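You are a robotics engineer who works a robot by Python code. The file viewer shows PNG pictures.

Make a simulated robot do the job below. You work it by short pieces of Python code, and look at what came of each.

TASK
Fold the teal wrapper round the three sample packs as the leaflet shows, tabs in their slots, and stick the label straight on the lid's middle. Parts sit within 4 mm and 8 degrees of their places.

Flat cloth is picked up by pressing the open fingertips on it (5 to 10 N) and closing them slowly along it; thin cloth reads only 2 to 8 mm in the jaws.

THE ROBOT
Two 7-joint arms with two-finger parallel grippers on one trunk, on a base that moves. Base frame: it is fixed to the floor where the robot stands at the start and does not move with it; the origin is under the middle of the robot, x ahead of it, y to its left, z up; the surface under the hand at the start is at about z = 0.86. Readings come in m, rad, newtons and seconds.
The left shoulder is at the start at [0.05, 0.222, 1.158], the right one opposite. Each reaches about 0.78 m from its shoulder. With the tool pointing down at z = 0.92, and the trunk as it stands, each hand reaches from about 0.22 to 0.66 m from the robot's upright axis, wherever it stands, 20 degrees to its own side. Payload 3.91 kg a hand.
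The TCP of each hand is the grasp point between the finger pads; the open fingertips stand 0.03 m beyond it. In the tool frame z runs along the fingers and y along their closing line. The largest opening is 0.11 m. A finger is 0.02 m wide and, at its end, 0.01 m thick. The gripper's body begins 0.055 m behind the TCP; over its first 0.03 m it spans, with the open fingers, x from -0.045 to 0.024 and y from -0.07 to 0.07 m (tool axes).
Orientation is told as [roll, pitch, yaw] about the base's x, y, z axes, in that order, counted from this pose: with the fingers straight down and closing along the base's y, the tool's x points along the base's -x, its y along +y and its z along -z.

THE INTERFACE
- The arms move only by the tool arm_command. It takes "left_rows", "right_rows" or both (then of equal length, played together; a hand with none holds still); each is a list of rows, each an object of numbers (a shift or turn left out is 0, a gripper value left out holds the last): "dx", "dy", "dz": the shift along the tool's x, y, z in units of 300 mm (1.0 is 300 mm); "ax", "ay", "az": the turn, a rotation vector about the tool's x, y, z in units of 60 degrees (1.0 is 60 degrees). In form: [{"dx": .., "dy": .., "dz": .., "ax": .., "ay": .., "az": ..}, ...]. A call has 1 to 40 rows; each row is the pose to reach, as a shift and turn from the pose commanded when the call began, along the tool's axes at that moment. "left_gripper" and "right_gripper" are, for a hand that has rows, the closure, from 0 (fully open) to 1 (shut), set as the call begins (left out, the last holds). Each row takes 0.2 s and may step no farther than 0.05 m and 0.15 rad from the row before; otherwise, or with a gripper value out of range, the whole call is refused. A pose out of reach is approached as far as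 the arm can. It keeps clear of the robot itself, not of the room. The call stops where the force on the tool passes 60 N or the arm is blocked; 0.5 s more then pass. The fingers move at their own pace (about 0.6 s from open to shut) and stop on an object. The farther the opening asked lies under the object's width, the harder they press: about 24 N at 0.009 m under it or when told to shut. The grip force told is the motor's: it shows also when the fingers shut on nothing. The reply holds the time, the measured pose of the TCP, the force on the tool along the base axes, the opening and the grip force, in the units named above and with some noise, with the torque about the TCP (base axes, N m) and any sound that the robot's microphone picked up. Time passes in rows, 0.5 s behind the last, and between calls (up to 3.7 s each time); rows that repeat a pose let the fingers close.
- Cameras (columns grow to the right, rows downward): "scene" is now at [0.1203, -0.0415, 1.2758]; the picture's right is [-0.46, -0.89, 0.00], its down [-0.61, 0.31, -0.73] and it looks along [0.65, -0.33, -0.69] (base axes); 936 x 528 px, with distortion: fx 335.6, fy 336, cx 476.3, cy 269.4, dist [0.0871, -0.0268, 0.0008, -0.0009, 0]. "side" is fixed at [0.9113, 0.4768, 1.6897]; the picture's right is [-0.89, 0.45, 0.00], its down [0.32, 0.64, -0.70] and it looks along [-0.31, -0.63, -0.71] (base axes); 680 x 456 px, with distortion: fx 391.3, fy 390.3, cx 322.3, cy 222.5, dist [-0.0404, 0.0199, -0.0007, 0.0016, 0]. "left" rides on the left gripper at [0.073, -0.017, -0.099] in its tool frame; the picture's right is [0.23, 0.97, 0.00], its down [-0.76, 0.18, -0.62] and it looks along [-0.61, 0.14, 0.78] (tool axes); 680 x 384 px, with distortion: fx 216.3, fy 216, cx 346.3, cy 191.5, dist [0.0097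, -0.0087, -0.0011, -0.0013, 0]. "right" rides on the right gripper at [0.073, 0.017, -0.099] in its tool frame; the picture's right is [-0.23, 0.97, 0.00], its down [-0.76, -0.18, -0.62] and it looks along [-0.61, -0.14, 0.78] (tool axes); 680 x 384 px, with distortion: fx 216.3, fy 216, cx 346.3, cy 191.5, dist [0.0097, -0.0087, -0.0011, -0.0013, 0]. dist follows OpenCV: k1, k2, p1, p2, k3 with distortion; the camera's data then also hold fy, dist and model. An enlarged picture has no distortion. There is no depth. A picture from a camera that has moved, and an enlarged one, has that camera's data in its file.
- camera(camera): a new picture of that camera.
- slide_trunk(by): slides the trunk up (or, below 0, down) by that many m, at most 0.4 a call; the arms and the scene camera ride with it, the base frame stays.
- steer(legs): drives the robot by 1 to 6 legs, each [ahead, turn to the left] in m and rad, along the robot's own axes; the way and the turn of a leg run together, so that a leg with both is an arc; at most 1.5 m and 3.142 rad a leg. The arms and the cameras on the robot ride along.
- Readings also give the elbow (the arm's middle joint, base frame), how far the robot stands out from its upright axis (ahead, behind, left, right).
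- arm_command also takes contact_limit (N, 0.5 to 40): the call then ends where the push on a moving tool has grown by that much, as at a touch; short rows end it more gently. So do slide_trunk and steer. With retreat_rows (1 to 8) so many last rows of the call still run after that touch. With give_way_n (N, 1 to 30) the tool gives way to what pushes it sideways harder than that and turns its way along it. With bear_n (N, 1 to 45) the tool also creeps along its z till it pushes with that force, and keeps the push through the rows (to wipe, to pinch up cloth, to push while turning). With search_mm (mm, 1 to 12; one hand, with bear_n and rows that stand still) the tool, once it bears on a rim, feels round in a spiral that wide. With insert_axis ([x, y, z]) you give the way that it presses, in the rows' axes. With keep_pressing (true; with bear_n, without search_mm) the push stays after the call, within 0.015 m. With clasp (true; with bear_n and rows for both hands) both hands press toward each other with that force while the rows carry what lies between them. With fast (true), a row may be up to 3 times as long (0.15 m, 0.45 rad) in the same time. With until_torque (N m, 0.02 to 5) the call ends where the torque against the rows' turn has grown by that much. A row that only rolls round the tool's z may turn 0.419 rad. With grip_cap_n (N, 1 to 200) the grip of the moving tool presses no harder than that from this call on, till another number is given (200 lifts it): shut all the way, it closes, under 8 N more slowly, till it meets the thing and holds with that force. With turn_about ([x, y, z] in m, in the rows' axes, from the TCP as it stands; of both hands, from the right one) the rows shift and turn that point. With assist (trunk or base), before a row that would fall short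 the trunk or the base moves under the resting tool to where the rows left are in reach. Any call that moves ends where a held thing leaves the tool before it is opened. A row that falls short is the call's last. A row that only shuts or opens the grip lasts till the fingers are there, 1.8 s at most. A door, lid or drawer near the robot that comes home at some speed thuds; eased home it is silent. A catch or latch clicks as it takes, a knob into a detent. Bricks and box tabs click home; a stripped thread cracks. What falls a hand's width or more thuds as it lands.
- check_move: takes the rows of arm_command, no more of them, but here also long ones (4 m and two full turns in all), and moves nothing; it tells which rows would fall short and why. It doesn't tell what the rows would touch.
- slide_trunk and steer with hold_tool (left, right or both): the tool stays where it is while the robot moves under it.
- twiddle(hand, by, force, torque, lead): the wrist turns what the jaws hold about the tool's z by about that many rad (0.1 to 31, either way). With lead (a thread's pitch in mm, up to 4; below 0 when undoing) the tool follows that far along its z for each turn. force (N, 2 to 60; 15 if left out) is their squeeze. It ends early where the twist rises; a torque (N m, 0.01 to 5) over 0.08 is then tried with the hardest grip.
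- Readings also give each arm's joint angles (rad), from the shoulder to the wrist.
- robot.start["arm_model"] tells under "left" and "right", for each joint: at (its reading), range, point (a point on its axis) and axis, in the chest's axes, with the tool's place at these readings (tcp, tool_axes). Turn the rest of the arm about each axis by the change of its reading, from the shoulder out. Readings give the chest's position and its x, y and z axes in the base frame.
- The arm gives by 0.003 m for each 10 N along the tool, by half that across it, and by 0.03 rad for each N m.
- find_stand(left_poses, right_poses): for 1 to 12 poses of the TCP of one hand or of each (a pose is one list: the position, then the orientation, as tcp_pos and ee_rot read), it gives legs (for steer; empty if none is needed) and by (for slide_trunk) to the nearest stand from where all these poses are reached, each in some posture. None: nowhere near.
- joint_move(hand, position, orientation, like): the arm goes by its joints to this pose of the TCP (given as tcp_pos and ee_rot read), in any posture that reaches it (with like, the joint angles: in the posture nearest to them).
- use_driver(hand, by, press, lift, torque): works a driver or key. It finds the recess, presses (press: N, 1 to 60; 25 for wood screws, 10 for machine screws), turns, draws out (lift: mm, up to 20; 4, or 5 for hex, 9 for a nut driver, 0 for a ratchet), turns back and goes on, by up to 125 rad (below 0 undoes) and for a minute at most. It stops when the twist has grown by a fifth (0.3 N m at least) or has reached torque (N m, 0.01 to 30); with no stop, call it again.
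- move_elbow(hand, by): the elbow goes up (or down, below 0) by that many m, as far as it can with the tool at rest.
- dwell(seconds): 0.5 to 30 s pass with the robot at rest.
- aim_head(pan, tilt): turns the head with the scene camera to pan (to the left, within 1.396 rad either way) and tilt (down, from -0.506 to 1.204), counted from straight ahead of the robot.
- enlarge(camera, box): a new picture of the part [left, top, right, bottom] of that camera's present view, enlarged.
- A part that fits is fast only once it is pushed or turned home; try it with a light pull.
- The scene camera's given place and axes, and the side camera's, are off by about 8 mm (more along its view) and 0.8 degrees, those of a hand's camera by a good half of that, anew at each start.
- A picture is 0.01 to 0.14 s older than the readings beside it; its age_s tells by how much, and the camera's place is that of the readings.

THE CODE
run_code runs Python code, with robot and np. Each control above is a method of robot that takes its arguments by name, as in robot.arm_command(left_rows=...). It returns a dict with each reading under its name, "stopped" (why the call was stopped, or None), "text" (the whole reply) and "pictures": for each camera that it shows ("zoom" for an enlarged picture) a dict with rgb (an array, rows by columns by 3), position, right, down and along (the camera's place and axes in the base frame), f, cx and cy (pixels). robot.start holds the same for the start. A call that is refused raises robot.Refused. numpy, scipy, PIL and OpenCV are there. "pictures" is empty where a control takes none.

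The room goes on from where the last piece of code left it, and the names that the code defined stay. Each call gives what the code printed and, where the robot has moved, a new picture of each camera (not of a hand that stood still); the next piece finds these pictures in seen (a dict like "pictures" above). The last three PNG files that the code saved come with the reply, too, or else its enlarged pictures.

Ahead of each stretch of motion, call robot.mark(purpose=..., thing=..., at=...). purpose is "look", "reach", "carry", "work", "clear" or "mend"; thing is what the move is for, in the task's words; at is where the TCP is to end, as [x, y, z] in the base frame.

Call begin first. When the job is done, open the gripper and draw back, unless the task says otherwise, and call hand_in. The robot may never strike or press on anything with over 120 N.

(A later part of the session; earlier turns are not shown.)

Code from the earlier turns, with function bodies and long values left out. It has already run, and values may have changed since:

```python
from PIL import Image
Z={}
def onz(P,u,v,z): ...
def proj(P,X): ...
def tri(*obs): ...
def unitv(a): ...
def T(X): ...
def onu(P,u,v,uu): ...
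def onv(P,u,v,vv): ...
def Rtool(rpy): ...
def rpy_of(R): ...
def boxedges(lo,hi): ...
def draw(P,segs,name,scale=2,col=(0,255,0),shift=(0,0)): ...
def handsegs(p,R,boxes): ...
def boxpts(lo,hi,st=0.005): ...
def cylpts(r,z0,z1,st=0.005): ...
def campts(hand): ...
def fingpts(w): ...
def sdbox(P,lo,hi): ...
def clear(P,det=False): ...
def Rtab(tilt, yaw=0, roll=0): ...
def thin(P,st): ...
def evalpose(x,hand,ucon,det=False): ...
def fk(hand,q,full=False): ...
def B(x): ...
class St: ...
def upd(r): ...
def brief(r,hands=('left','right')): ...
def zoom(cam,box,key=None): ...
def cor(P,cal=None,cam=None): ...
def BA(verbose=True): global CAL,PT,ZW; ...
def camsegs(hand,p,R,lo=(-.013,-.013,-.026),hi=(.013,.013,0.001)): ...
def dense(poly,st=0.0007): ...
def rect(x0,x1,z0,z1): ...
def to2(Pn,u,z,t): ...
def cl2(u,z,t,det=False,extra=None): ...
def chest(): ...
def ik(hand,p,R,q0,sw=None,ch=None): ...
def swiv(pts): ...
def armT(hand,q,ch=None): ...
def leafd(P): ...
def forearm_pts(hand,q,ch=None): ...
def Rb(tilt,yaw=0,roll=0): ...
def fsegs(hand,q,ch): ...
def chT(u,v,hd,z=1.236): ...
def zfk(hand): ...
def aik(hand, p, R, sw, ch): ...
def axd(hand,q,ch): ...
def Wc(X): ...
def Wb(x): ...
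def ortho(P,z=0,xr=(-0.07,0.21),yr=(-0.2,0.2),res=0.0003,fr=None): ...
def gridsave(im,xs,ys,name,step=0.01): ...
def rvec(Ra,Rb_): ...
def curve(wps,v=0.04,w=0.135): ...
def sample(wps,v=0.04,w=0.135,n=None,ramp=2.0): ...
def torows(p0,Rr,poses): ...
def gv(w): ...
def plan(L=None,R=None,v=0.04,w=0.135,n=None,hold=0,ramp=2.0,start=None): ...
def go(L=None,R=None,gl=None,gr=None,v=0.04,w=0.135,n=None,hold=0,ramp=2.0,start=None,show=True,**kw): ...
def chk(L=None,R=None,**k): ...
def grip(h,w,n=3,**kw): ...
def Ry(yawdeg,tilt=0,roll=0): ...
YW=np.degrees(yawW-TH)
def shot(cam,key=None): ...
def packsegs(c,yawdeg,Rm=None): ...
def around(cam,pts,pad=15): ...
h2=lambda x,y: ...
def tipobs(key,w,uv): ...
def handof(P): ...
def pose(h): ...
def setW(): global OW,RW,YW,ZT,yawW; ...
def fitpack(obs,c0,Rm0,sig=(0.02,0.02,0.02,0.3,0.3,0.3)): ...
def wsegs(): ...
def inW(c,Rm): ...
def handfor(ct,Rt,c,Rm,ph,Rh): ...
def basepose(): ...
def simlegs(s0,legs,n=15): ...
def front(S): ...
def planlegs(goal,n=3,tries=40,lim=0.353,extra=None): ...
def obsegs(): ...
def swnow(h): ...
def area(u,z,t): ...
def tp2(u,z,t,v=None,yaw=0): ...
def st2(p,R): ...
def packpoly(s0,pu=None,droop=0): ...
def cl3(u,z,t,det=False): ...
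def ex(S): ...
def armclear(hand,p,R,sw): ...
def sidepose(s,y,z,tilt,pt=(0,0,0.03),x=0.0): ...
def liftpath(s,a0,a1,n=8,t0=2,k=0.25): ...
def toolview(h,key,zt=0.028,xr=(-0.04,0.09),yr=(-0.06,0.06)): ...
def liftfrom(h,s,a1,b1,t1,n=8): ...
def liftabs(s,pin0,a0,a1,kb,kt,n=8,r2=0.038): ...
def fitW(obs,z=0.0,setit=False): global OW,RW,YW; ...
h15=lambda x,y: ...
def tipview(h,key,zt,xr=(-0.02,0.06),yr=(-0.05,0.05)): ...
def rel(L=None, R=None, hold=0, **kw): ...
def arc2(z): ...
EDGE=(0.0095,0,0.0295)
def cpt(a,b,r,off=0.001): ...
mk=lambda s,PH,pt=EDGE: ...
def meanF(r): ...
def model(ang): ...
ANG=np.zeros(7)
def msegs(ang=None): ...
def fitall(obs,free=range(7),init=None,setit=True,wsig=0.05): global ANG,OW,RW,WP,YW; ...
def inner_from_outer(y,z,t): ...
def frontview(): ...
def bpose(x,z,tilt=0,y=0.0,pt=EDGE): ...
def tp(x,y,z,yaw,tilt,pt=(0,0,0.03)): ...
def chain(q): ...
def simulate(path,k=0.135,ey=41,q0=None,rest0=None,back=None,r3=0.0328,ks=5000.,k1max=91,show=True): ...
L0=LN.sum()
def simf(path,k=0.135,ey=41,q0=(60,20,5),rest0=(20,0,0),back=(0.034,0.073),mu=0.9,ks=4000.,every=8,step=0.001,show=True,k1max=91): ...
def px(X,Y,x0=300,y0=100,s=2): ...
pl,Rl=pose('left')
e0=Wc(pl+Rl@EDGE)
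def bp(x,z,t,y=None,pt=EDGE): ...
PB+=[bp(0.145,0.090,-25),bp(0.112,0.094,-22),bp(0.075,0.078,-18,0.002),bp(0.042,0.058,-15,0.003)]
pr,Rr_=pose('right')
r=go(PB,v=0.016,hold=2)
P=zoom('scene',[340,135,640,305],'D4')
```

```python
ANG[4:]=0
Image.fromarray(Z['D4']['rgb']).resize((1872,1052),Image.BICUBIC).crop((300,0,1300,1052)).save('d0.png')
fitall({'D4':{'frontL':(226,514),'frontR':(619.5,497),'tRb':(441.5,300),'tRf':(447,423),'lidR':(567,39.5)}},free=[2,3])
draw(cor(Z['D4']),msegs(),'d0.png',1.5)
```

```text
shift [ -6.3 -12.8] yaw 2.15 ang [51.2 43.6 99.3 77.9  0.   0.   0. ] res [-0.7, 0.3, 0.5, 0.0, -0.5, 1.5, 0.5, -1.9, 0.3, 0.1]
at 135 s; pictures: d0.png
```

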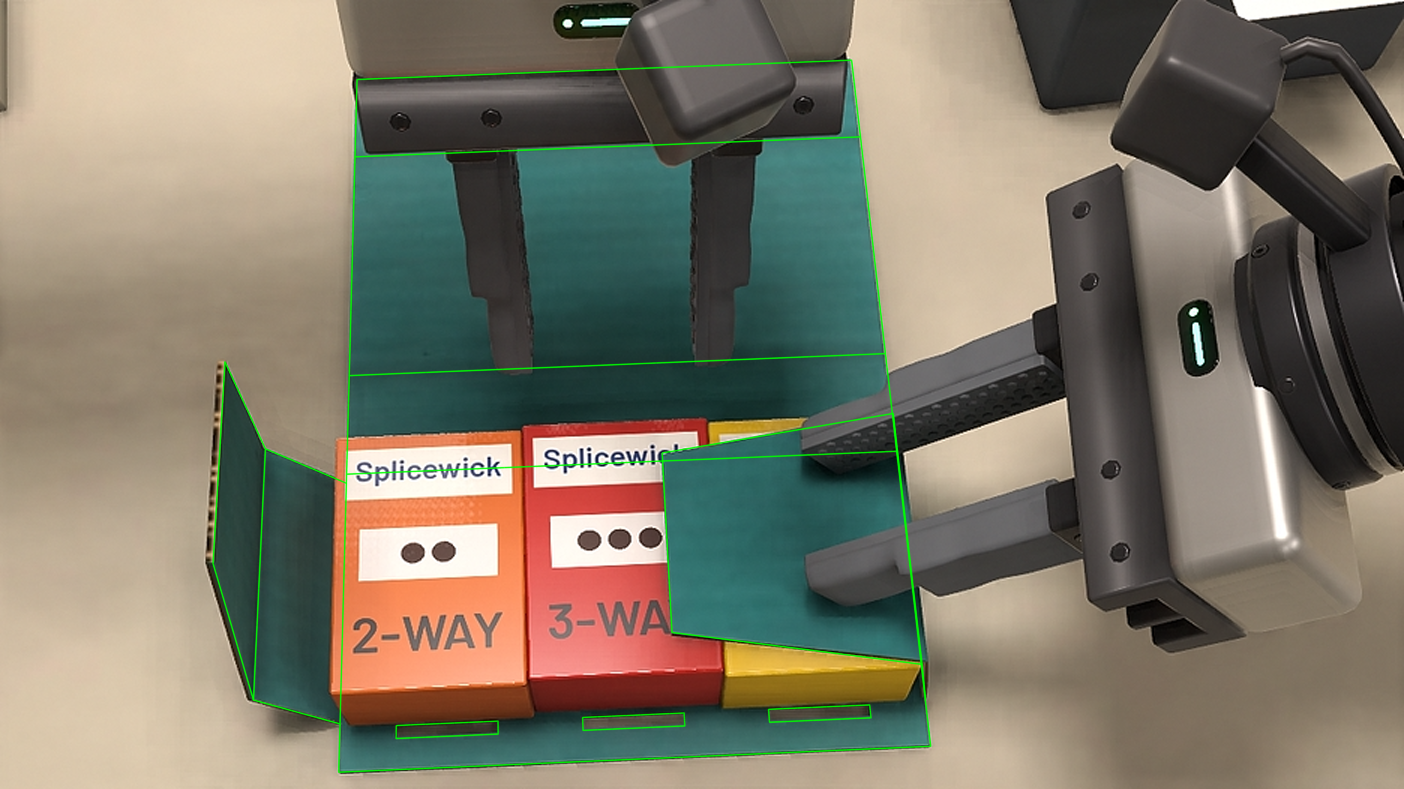

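```python
def hp(x,y,z,yaw=0,tilt=0,roll=0,pt=(0,0,0.03)):
    R=Ry(YW+yaw,tilt,roll);return (Wb([x,y,z])-R@np.array(pt),R)
pr,Rr_=pose('right');print('A near finger',Wc(pr+Rr_@[-.0095,-.02,.0295])*1e3,'far',Wc(pr+Rr_@[-.0095,.02,.0295])*1e3)
for tl in(30,40,50,60):
    g=hp(-0.022,0,0.036,0,tl,0,EDGE)
    print(tl,[ (lambda o: None if o is None else (sw,o[0].tolist(),o[1],o[2].tolist()))(armclear('right',*g,sw)) for sw in(-60,-90)])
    Lw=[hp(0.07,0.09,0.08,0,-10,-15),hp(0,0.13,0.08,0,0,-25),hp(0,0.07,0.04,0,0,-28),hp(0,0.07,0.04,0,0,-28),hp(0,0.07,0.04,0,0,-28),hp(0,0.07,0.04,0,0,-28)]
    Rw=[(pr,Rr_)]*3+[hp(-0.005,-0.04,0.042,-60,-15),hp(-0.012,-0.02,0.04,-30,10),g]
    pl,Rl=pose('left')
    print(robot.check_move(left_rows=torows(pl,Rl,Lw),right_rows=torows(pr,Rr_,Rw))['text'])
```

```text
A near finger [-16.4224 -61.1647  34.4284] far [ 23.532  -63.0718  34.5206]
30 [(-60, [1.73, -0.22, -2.24, 2.25, -2.24, 1.37, -0.51], np.float64(0.18), [0.533, -0.354, 1.269]), (-90, [1.34, 0.03, -2.04, 2.25, -2.44, 1.72, -0.84], np.float64(0.26), [0.526, -0.426, 1.158])]
every row is in reach
40 [(-60, [1.68, -0.35, -2.31, 2.25, -2.32, 1.57, -0.35], np.float64(0.05), [0.527, -0.317, 1.252]), (-90, [1.31, -0.07, -2.14, 2.25, -2.59, 1.87, -0.73], np.float64(0.13), [0.525, -0.398, 1.147])]
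right hand would fall short: row 6 (row 6: the arm would meet the robot's body; short by 0.003 m and 0.087 rad; no clear posture reaches the last pose from here; it does with the base -0.1 m ahead and 0.0 to the left; it does with the tool turned by [-0.035, 0.227, -0.122] rad about the base axes; with assist the robot looks for a place from which the rows are in reach)
50 [(-60, [1.61, -0.49, -2.39, 2.22, -2.36, 1.75, -0.23], np.float64(-0.08), [0.515, -0.281, 1.231]), (-90, [1.26, -0.17, -2.26, 2.22, -2.71, 2.03, -0.64], np.float64(-0.02), [0.519, -0.369, 1.134])]
right hand would fall short: row 6 (row 6: the arm would meet the robot's body; short by 0.01 m and 0.279 rad; no clear posture reaches the last pose from here; it does with the base -0.1 m ahead and 0.0 to the left; it does with the tool turned by [-0.017, 0.436, -0.279] rad about the base axes; with assist the robot looks for a place from which the rows are in reach)
60 [(-60, [1.52, -0.61, -2.51, 2.15, -2.36, 1.92, -0.13], np.float64(-0.21), [0.499, -0.25, 1.206]), (-90, [1.2, -0.26, -2.38, 2.15, -2.81, 2.17, -0.58], np.float64(-0.16), [0.509, -0.342, 1.118])]
right hand would fall short: row 6 (row 6: the arm would meet the robot's body; short by 0.015 m and 0.489 rad; no clear posture reaches the last pose from here; it does with the base -0.1 m ahead and 0.0 to the left; with assist the robot looks for a place from which the rows are in reach)
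at 135 s; pictures: scene, side
```

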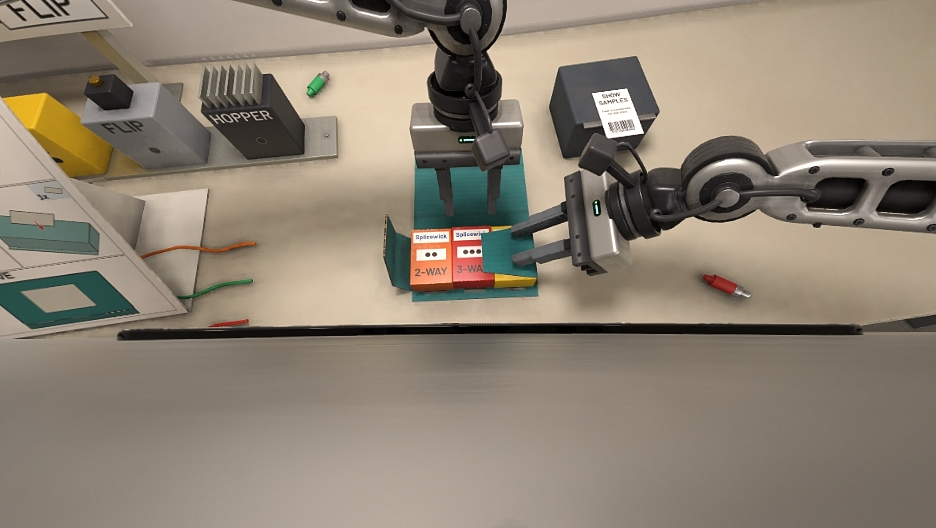

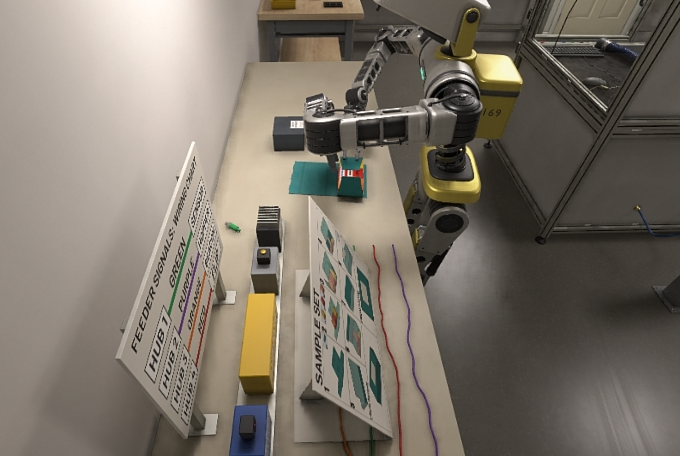

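```python
CI=np.array([-0.0095,-0.009,0.0295])
LF=[hp(0.072,0.055,0.067,0,-15,-9,CI),hp(0.068,0.116,0.068,0,-15,-17,CI),hp(0.036,0.127,0.068,0,-15,-19,CI),hp(0.015,0.108,0.067,0,-15,-20,CI),hp(0.015,0.076,0.063,0,-15,-20,CI),hp(0.015,0.056,0.052,0,-15,-20,CI),hp(0.015,0.048,0.042,0,-15,-20,CI)]
print([armclear('left',*p,80)[3] for p in LF],swnow('left'))
def ap(x,y,yaw,tilt,hov,w=0.02):   # right (near) finger's tip centre at x,y
    return hp(x,y,0.0345+hov+0.0095*abs(np.sin(np.radians(tilt))),yaw,tilt,0,(0,-w,0.03))
AW=[ap(-0.017,-0.050,-82,-36,0.003),ap(-0.016,-0.043,-60,-17,0.005,.024),ap(-0.014,-0.036,-32,3,0.006,.0275),ap(-0.013,-0.030,-10,19,0.006,.0275),ap(-0.012,-0.0285,0,28,0.004,.0275),ap(-0.012,-0.0285,0,28,-0.001,.0275)]
pl,Rl=pose('left');pr,Rr_=pose('right')
print(robot.check_move(left_rows=torows(pl,Rl,LF+[LF[-1]]*6),right_rows=torows(pr,Rr_,[(pr,Rr_)]*7+AW))['text'])
for p in AW: print(armclear('right',*p,-90))
```

```text
[np.float64(0.107), np.float64(0.091), np.float64(0.097), np.float64(0.106), np.float64(0.104), np.float64(0.099), np.float64(0.095)] 80.18240804065822
every row is in reach
(array([ 1.18,  0.88, -1.73,  2.18, -1.75,  0.78, -0.52]), np.float64(0.33), array([ 0.397, -0.635,  1.153]), np.float64(0.551))
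(array([ 1.34,  0.55, -1.77,  2.08, -1.73,  1.14, -0.6 ]), np.float64(0.43), array([ 0.474, -0.568,  1.171]), np.float64(0.465))
(array([ 1.38,  0.25, -1.82,  2.06, -1.91,  1.44, -0.75]), np.float64(0.45), array([ 0.516, -0.488,  1.175]), np.float64(0.392))
(array([ 1.37,  0.1 , -1.91,  2.18, -2.19,  1.61, -0.84]), np.float64(0.33), array([ 0.526, -0.446,  1.17 ]), np.float64(0.391))
(array([ 1.35,  0.06, -2.01,  2.26, -2.41,  1.69, -0.87]), np.float64(0.26), array([ 0.526, -0.434,  1.161]), np.float64(0.409))
(array([ 1.34,  0.06, -2.02,  2.25, -2.42,  1.69, -0.87]), np.float64(0.27), array([ 0.525, -0.434,  1.159]), np.float64(0.408))
at 135 s; pictures: scene, side
```

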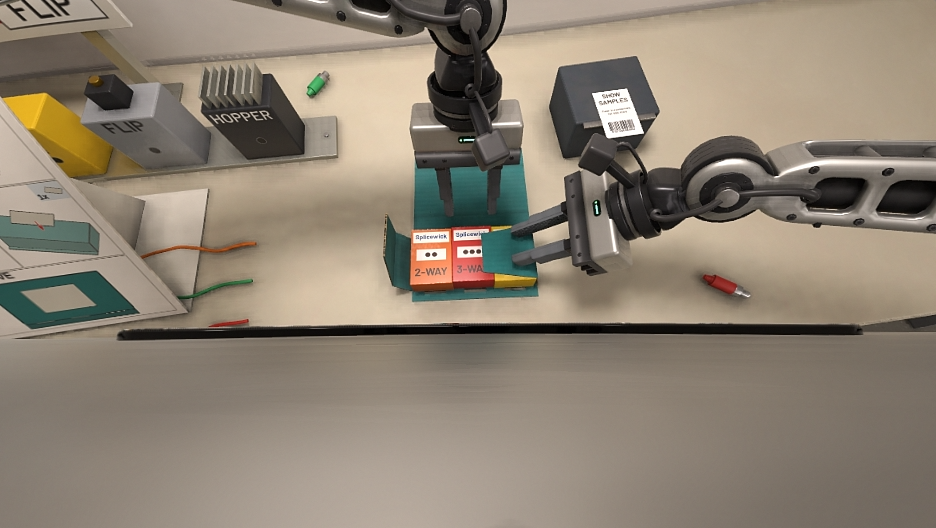

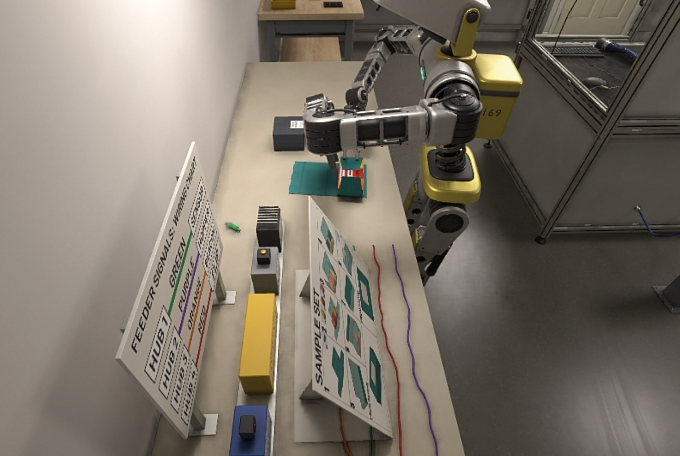

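```python
LF=[hp(0.072,0.055,0.067,0,-12,-4,CI),hp(0.068,0.116,0.068,0,-10,-7,CI),hp(0.036,0.127,0.068,0,-10,-8,CI),hp(0.015,0.108,0.067,0,-12,-10,CI),hp(0.015,0.076,0.063,0,-14,-14,CI),hp(0.015,0.056,0.051,0,-15,-17,CI),hp(0.015,0.048,0.041,0,-15,-18,CI)]
print([(armclear('left',*p,80)[3],armclear('left',*p,88)[3]) for p in LF])
pl,Rl=pose('left');pr,Rr_=pose('right')
t=robot.check_move(left_rows=torows(pl,Rl,LF+[LF[-1]]*6),right_rows=torows(pr,Rr_,[(pr,Rr_)]*7+AW))['text'];print(t)
if min(armclear('left',*p,88)[3] for p in LF)>0.075 and t.startswith('every'):
    robot.mark(purpose='mend',thing='left side flap of the wrapper',at=[float(a) for a in LF[-1][0]])
    r=go(LF,gl=0.002,v=0.018,hold=2);meanF(r);print(swnow('left'))
    P=zoom('scene',[340,135,640,305],'D5');Image.fromarray(P['rgb']).save('d0.png')
```

```text
[(np.float64(0.112), np.float64(0.089)), (np.float64(0.106), np.float64(0.093)), (np.float64(0.113), np.float64(0.104)), (np.float64(0.114), np.float64(0.106)), (np.float64(0.108), np.float64(0.097)), (np.float64(0.1), np.float64(0.09)), (np.float64(0.095), np.float64(0.086))]
every row is in reach
t 138.9 stopped: None
left T [ 0.5244 -0.1364  0.9281] rot [-0.319, 0.252, -0.624] F [-1.0, 0.1, 2.4] M [0.02, 0.04, -0.02] w 0.0001 gf 17.6 elb [0.5586 0.1853 1.1933]
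  > left joints allow a turn about the tool's z of: [1.047, -4.887]
  > stops so far: 1
  err mm [ 2.  -0.4 -0. ] deg [ 0.43  0.16 -0.11] q [1.44, 0.698, -1.895, 2.066, -1.515, 1.016, -1.866]
{'left': array([-0.87, -0.04,  2.02]), 'right': array([-0.27,  0.42,  8.04])}
82.1303735490693
at 139 s; pictures: scene, left, side, d0.png
```

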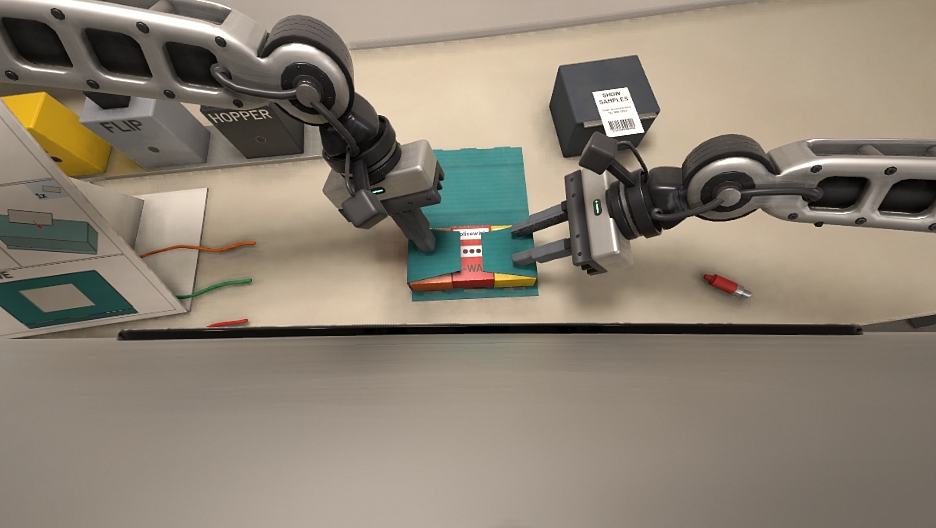

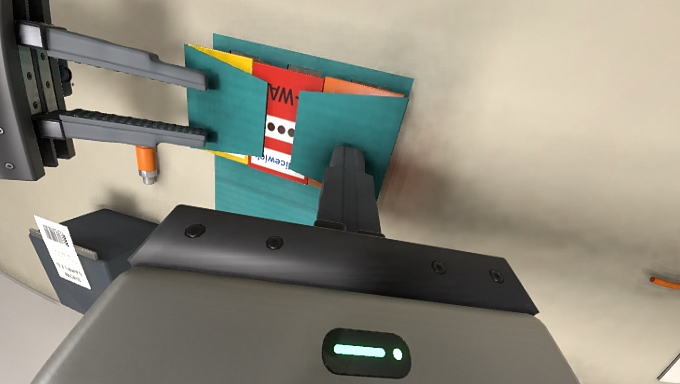

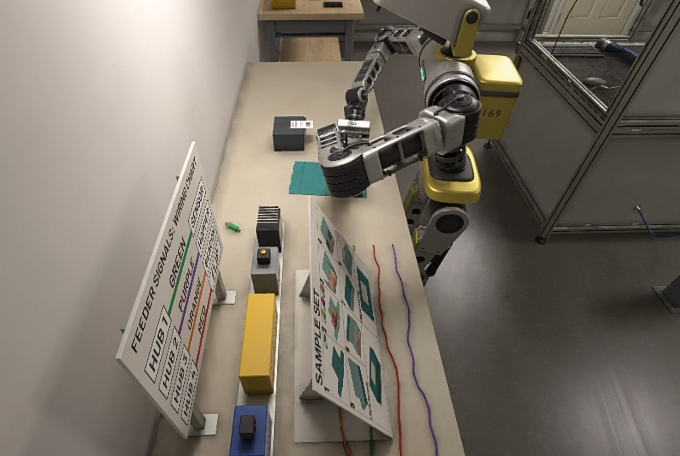

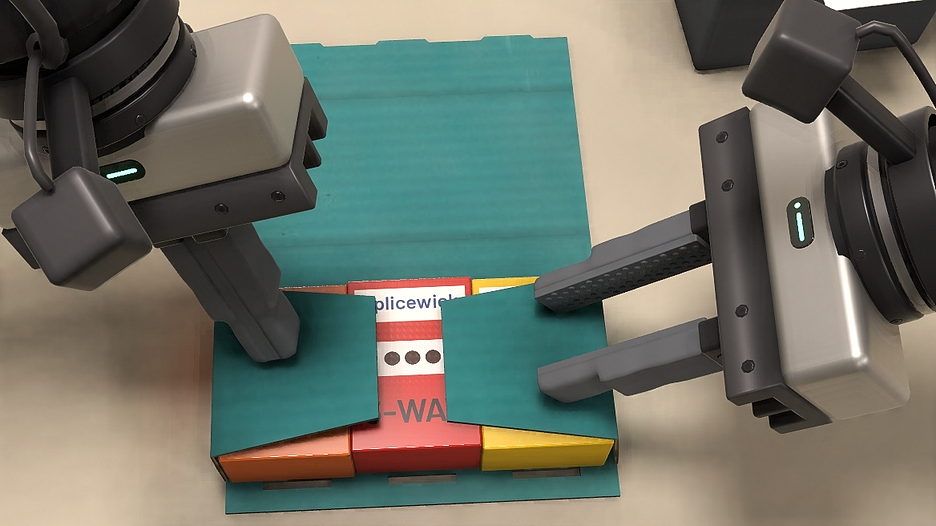

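```python
P=zoom('left',[170,20,430,220],'L10');Image.fromarray(P['rgb']).save('d1.png')
fitall({'D5':{'frontL':(225,513),'frontR':(619.5,496),'tRb':(441.5,299.5),'tRf':(447,422),'lidR':(567,37.5),'tLbo':(374.5,297),'tLfo':(378,418),'cLfo':(211,455)}},free=[0,1,2,3],init={0:90,1:80})
M=model(ANG);print({k:(M[k]*1e3).round(1) for k in('tLfo','tRfo','cLfo','cRfo')})
draw(cor(Z['L10']),msegs(),'d1.png',1.5)
```

```text
shift [ -6.1 -12.6] yaw 2.09 ang [91.1 84.1 98.8 79.5  0.   0.   0. ] res [-0.9, -0.4, 0.4, -0.4, -0.5, 1.3, 0.4, -1.6, 0.5, -0.2, 0.6, -0.3, 0.5, -0.1, -1.1, 1.4]
{'tLfo': array([-28. ,  16.6,  38.7]), 'tRfo': array([-28. , -11.9,  34.4]), 'cLfo': array([-39.5,  86.8,  32.5]), 'cRfo': array([-39.5, -82.3,  32.2])}
at 139 s; pictures: d1.png
```

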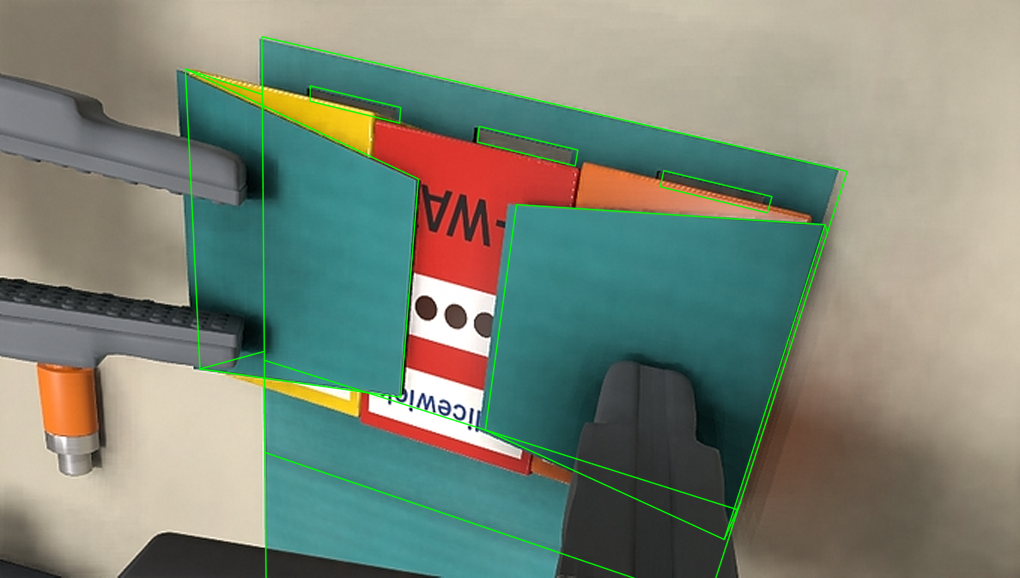

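```python
w=.0275
AW=[ap(-0.020,-0.050,-82,-37,0.004,w),ap(-0.017,-0.044,-60,-17,0.008,w),ap(-0.015,-0.037,-34,3,0.010,w),ap(-0.013,-0.031,-11,19,0.008,w),ap(-0.012,-0.0275,0,28,0.001,w)]
pl,Rl=pose('left');pr,Rr_=pose('right');st={'right':(pr-[0,0,0.003],Rr_)}
Lh=[(pl-[0,0,0.0012],Rl)]
a=plan(None,AW,start=st,hold=2);n=len(a['right_rows']);a['left_rows']=torows(pl,Rl,Lh*n)
t=robot.check_move(**a)['text'];print(n,t)
if t.startswith('every'):
    robot.mark(purpose='work',thing='both side flaps of the wrapper',at=[float(x) for x in AW[-1][0]])
    r=upd(robot.arm_command(**a,right_gripper=gv(0.045)));brief(r);meanF(r)
    pr,Rr_=pose('right');print([(Wc(pr+Rr_@[.0095,s*.0275,.0295])*1e3).round(1) for s in(1,-1)],swnow('right'),r['right_joint angles'])
    P=zoom('scene',[340,135,640,305],'D6');Image.fromarray(P['rgb']).save('d0.png')
```

```text
20 every row is in reach
t 143.0 stopped: None
left T [ 0.5249 -0.1358  0.927 ] rot [-0.323, 0.252, -0.622] F [0.2, 0.3, 0.8] M [0.02, 0.02, 0.02] w 0.0001 gf 18.1 elb [0.5606 0.1892 1.1967]
right T [ 0.4747 -0.1977  0.9252] rot [-0.01, -0.48, -0.535] F [0.7, -0.6, 0.8] M [0.01, -0.02, -0.01] w 0.0456 gf 0.1 elb [ 0.538  -0.4038  1.2141]
  > left joints allow a turn about the tool's z of: [1.047, -4.887]
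  > right joints allow a turn about the tool's z of: [4.363, -2.094]
  > stops so far: 1
{'left': array([ 0.23, -0.08,  0.2 ]), 'right': array([ 0.7 , -0.58,  1.47])}
[array([-20.8,  26.6,  35.8]), array([-20.9, -28.4,  36.3])] -76.21651386537212 [1.532, -0.052, -2.126, 2.239, -2.299, 1.532, -0.723]
at 143 s; pictures: scene, right, side, d0.png
```

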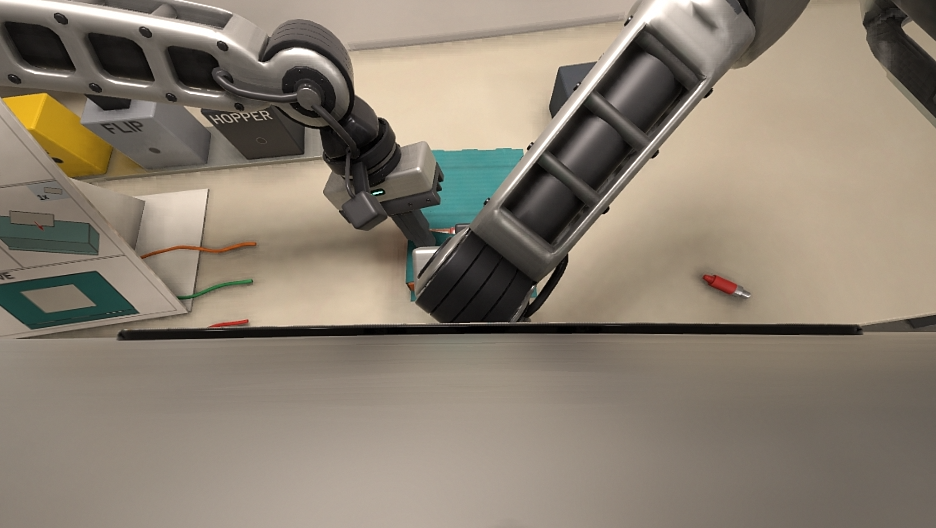

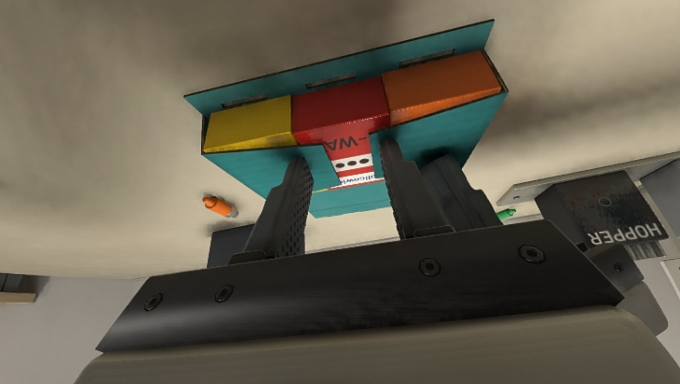

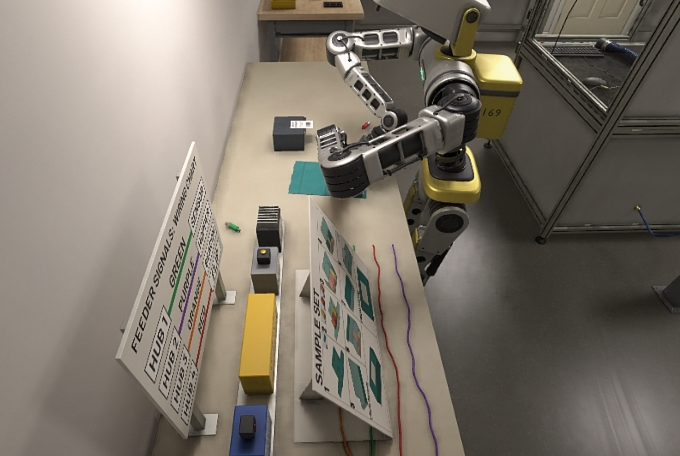

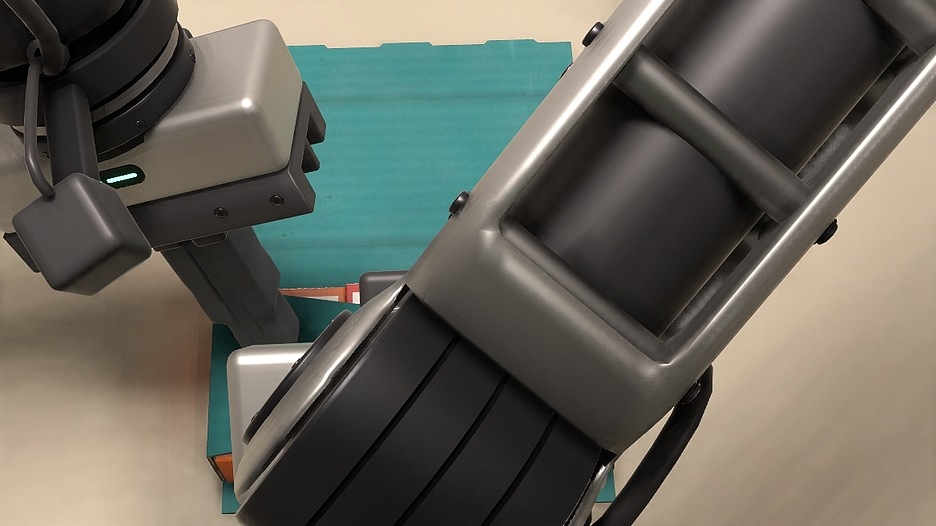

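```python
P=zoom('right',[170,10,520,208],'R10');Image.fromarray(P['rgb']).resize((1360,770),Image.BICUBIC).save('d1.png');print(P['rgb'].shape)
draw(cor(Z['R10']),msegs(),'d1.png',2)
draw(cor(Z['D6']),msegs(),'d0.png',1.5)
```

```text
(385, 680, 3)
at 143 s; pictures: d1.png, d0.png
```

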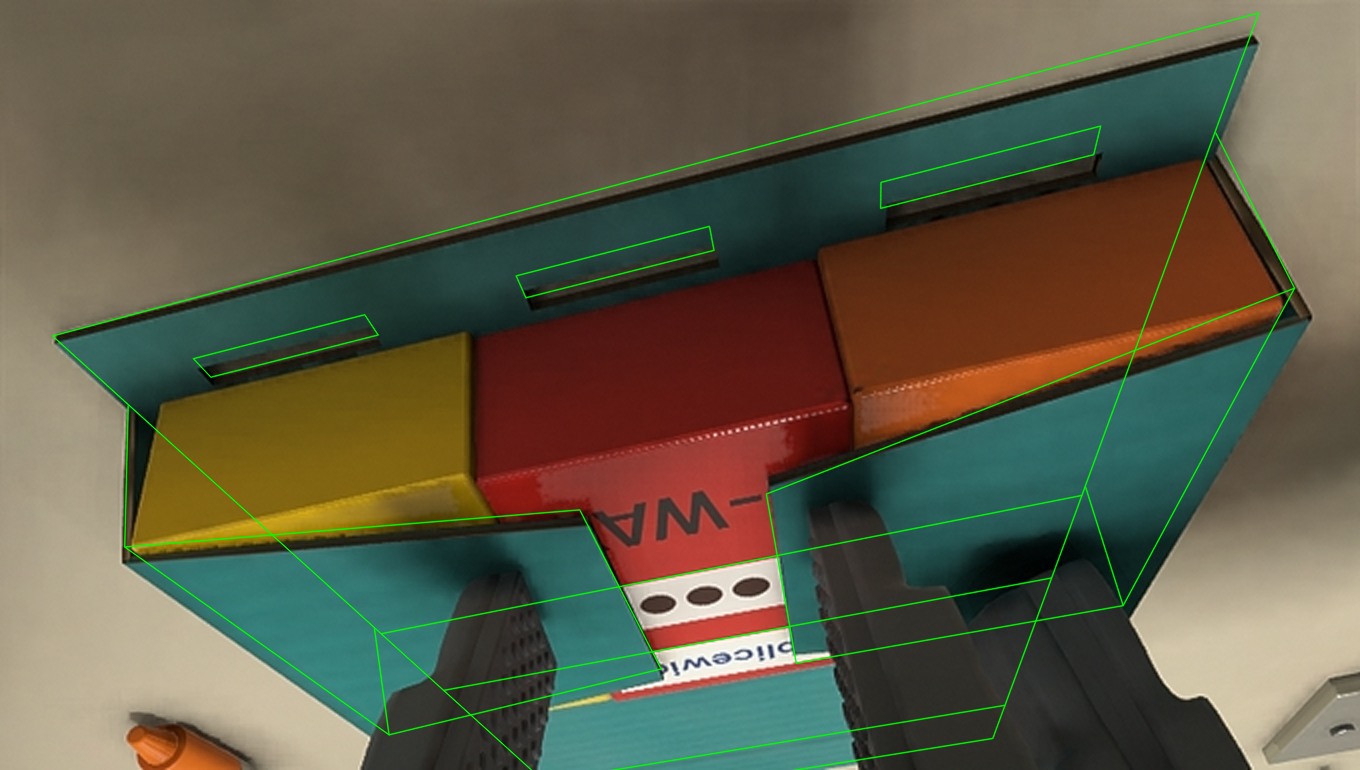

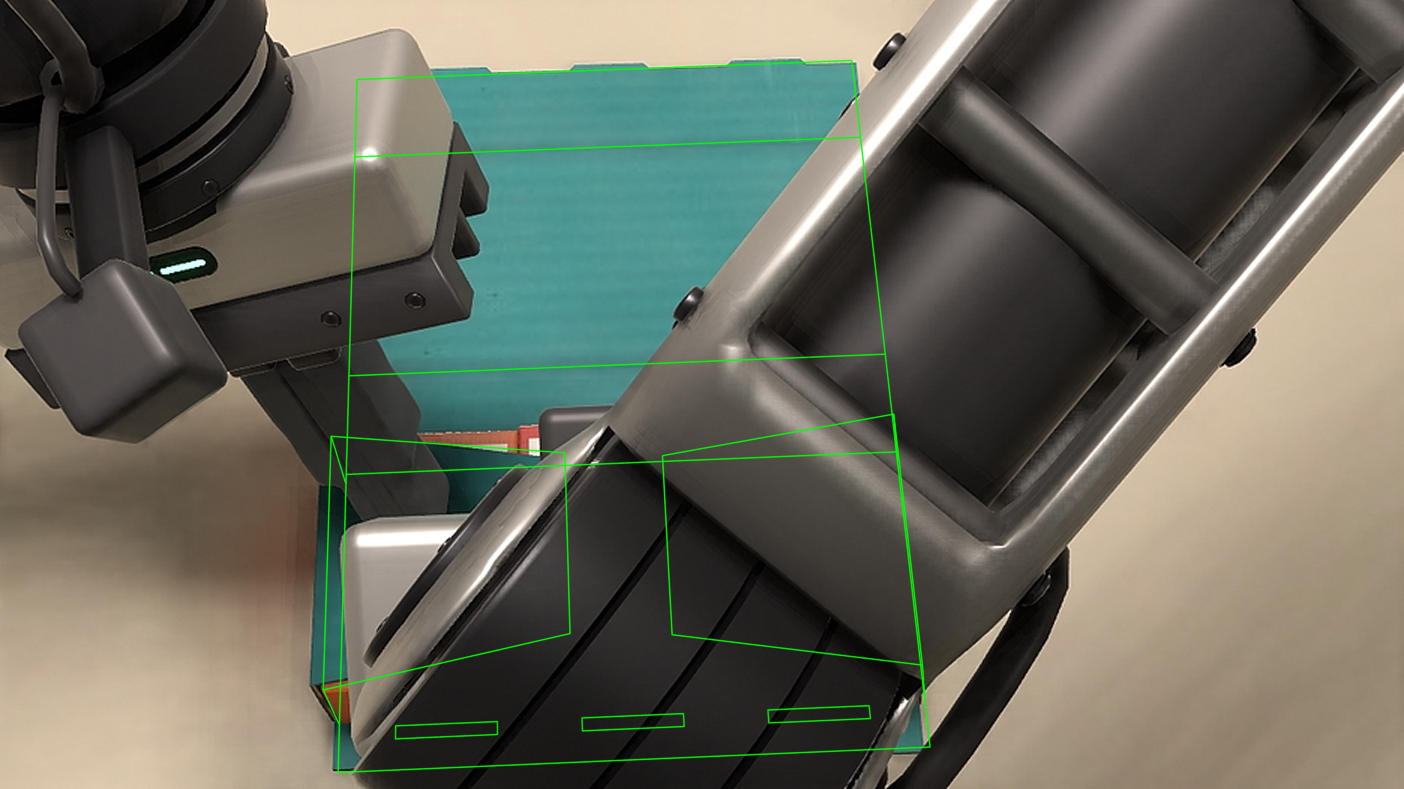

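```python
q15=lambda X,Y:px(X,Y,0,0,1.5);q2=lambda X,Y:px(X,Y,0,0,2)
fitall({'D6':{'frontL':q15(333,768),'frontR':q15(922,751),'lidR':q15(856,62),'cLfo':q15(311,684)},
        'R10':{'frontL':q2(1257,44),'frontR':q2(55,345),'tLfo':q2(767,483),'tRfo':q2(588,526),'cLfo':q2(1310,319),'cRfo':q2(123,562)}},free=[0,1,2,3])
cRt=np.array([0.0098,-0.0255,0.0295]);cLt=np.array([0.0098,0.0255,0.0295])
E0=hp(0.1963+0.0025,-0.0255,0.0012,-2,0.3,0,cRt)
LL=[hp(0.030,0.056,0.052,0,-14,-16,CI),hp(0.10,0.035,0.05,0,-7,-8,CI),hp(0.195,0.003,0.022,-1.5,0,-1,EDGE),E0]
pr,Rr_=pose('right')
robot.mark(purpose='mend',thing='free edge of the wrapper lid',at=[float(a) for a in E0[0]])
pl,Rl=pose('left');a=plan(LL,None,v=0.03,hold=1);n=len(a['left_rows']);a['right_rows']=torows(pr,Rr_,[(pr-[0,0,0.002],Rr_)]+[(pr-[0,0,0.0038],Rr_)]*(n-1))
t=robot.check_move(**a)['text'];print(n,t)
if t.startswith('every'):
    r=upd(robot.arm_command(**a,left_gripper=gv(0.045)));brief(r);meanF(r)
    pl,Rl=pose('left');print([(Wc(pl+Rl@c)*1e3).round(1) for c in(cLt,cRt)])
    tipview('left','tv4',Wb([0,0,0.0017])[2])
```

```text
shift [ -4.3 -12.4] yaw 1.25 ang [90.5 89.2 98.9 79.4  0.   0.   0. ] res [1.0, -4.1, 2.6, -4.1, 1.8, -2.4, 1.4, -4.3, -0.4, -3.0, 3.0, -4.0, 1.0, -0.2, -0.6, -0.0, -0.8, -3.9, -0.1, -2.2]
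11 every row is in reach
t 145.6 stopped: None
left T [ 0.7126 -0.2244  0.892 ] rot [0.0, -0.003, -0.592] F [-1.0, 0.6, -0.1] M [0.0, -0.03, 0.0] w 0.0449 gf 0.0 elb [0.5926 0.0168 1.1855]
right T [ 0.4741 -0.1977  0.9247] rot [-0.001, -0.489, -0.541] F [1.2, 0.1, 9.0] M [-0.02, -0.07, 0.01] w 0.0456 gf 0.1 elb [ 0.5352 -0.4027  1.2108]
  > left joints allow a turn about the tool's z of: [0.873, -5.061]
  > right joints allow a turn about the tool's z of: [4.363, -2.094]
  > stops so far: 1
{}
[array([201.4,  25.9,   0.9]), array([199.5, -25.1,   1. ])]
at 146 s; pictures: scene, left, side, tv4.png
```

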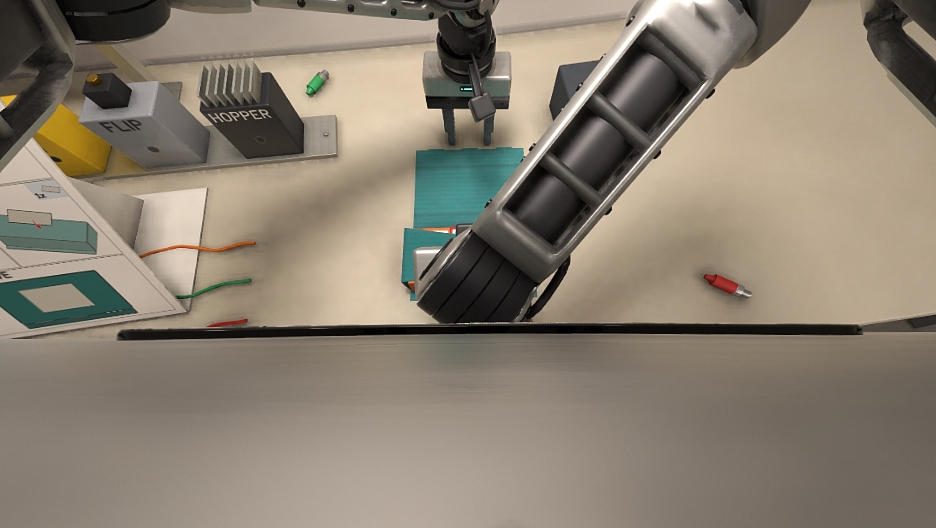

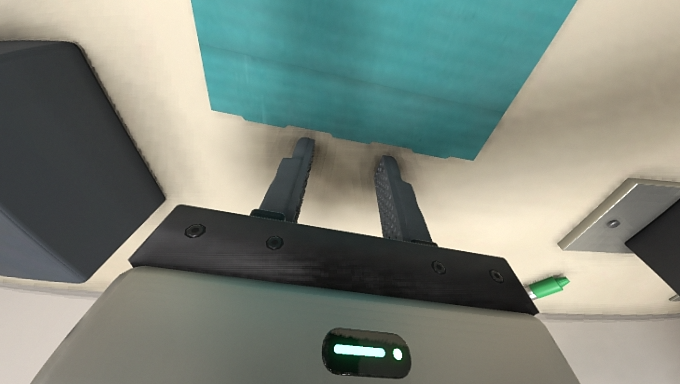

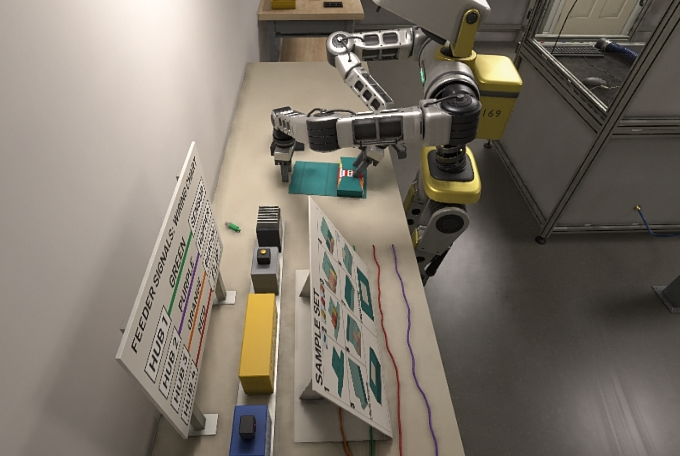

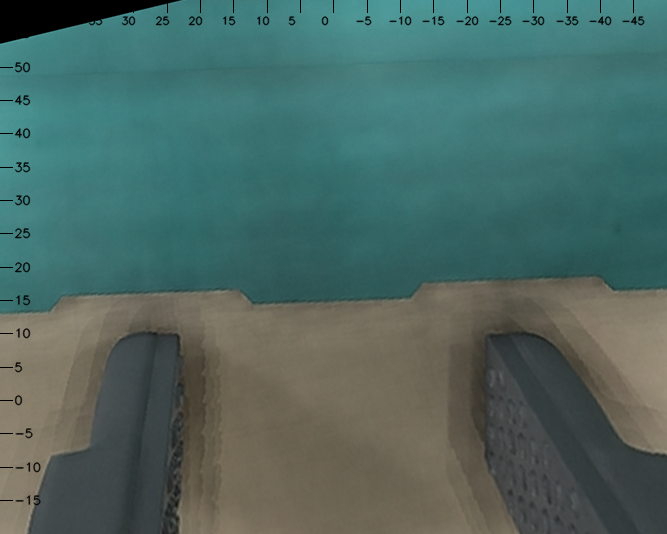

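```python
P=zoom('right',[170,10,520,208],'R10');draw(cor(Z['R10']),msegs(),'d1.png',2)
P=zoom('scene',[340,135,640,305],'D6');draw(cor(Z['D6']),msegs(),'d0.png',1.5)
```

```text
at 146 s; pictures: d1.png, d0.png
```

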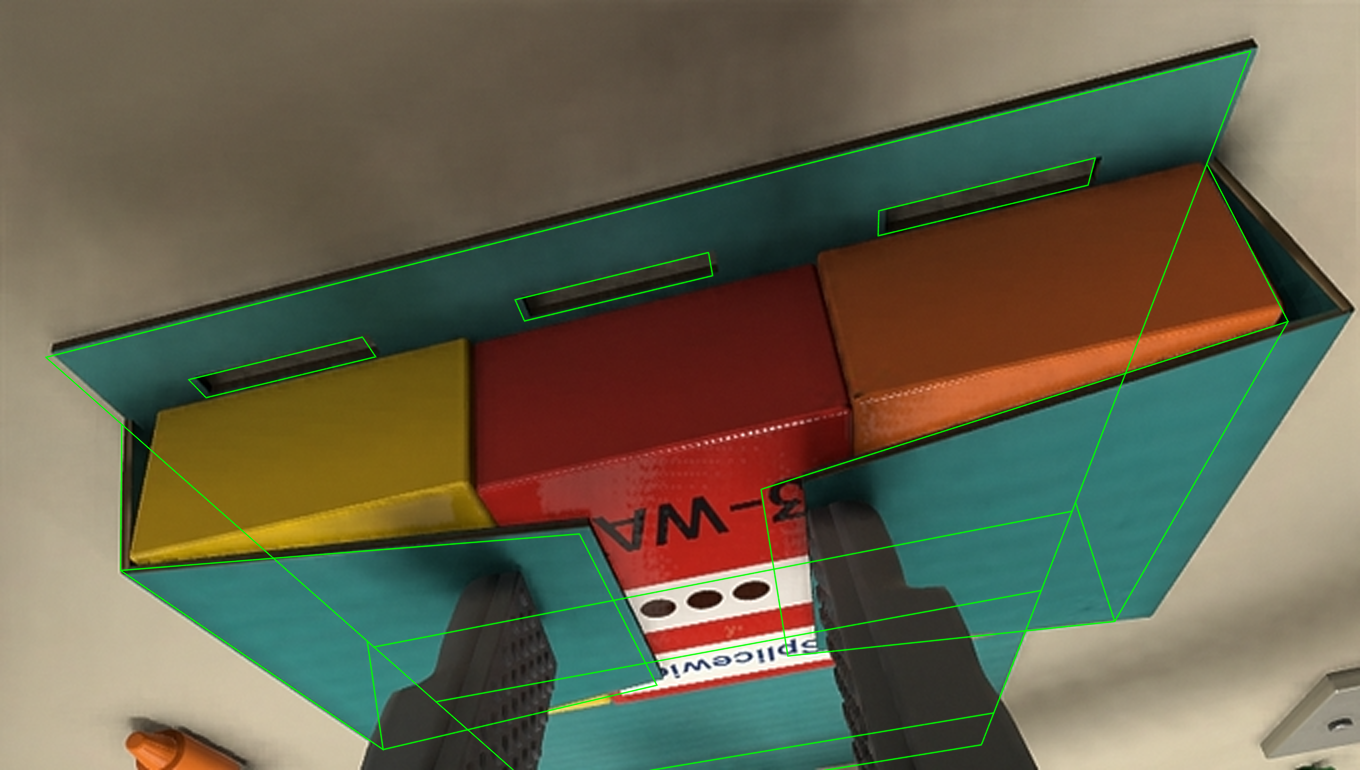

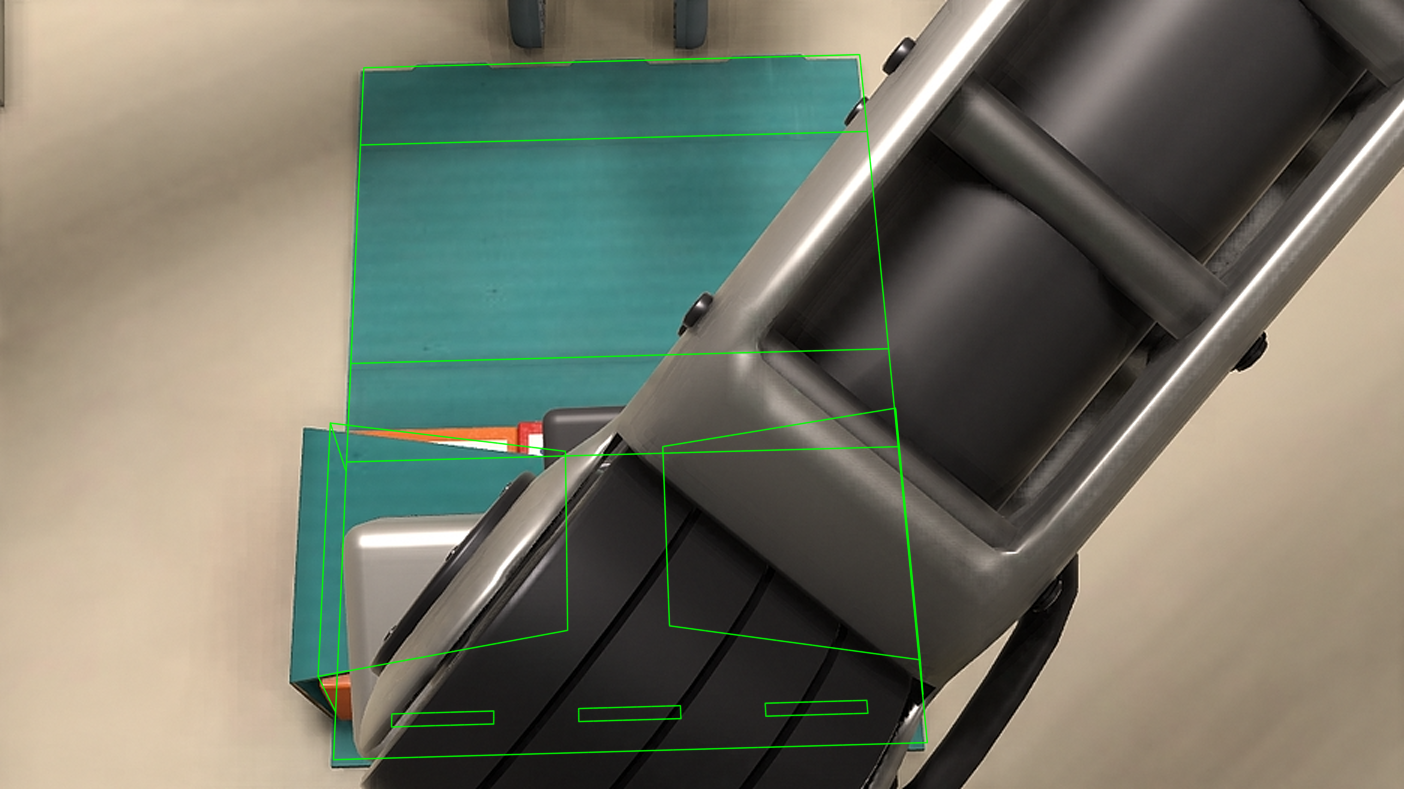

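```python
fitall({'D6':{'frontL':q15(331,765),'frontR':q15(924,748),'lidL':q15(360.5,72),'lidR':q15(858,59),'cLfo':q15(290,682),'cLbo':q15(304,428)}},free=[0],init={0:76,1:103})
pl,Rl=pose('left');print([(Wc(pl+Rl@c)*1e3).round(1) for c in(cLt,cRt)])
robot.mark(purpose='work',thing='back wall and lid of the wrapper',at=[float(a) for a in bpose(0.04,0.056,-20)[0]])
r=rel(L=[((-0.003,0,-0.0008),),((-0.0055,0,-0.0008),),((-0.0072,0,-0.0008),),((-0.0082,0,-0.0008),)],hold=3,bear_n=1.2);meanF(r)
tipview('left','tv4',Wb([0,0,0.0017])[2])
```

```text
shift [ -6.2 -11.7] yaw 1.26 ang [ 81.6 103.   98.9  79.4   0.    0.    0. ] res [-0.5, 0.4, 0.6, 0.3, 0.3, -0.2, -0.4, -0.3, -0.0, 0.0, -0.0, -0.4]
[array([203.3,  25.1,   0.9]), array([201.4, -25.8,   1. ])]
t 147.2 stopped: None
left T [ 0.7066 -0.2246  0.8892] rot [-0.001, -0.009, -0.592] F [2.4, -2.9, 1.7] M [-0.04, -0.06, 0.0] w 0.045 gf 0.4 elb [0.5968 0.0206 1.1875]
  > left joints allow a turn about the tool's z of: [0.873, -5.061]
  > stops so far: 1
left tip W [205.1  -0.7  -0.2] meanF W [ 2.74 -0.58  1.59]
{'left': array([ 2.74, -0.58,  1.59]), 'right': array([0.67, 0.66, 8.45])}
at 147 s; pictures: scene, left, side, tv4.png
```

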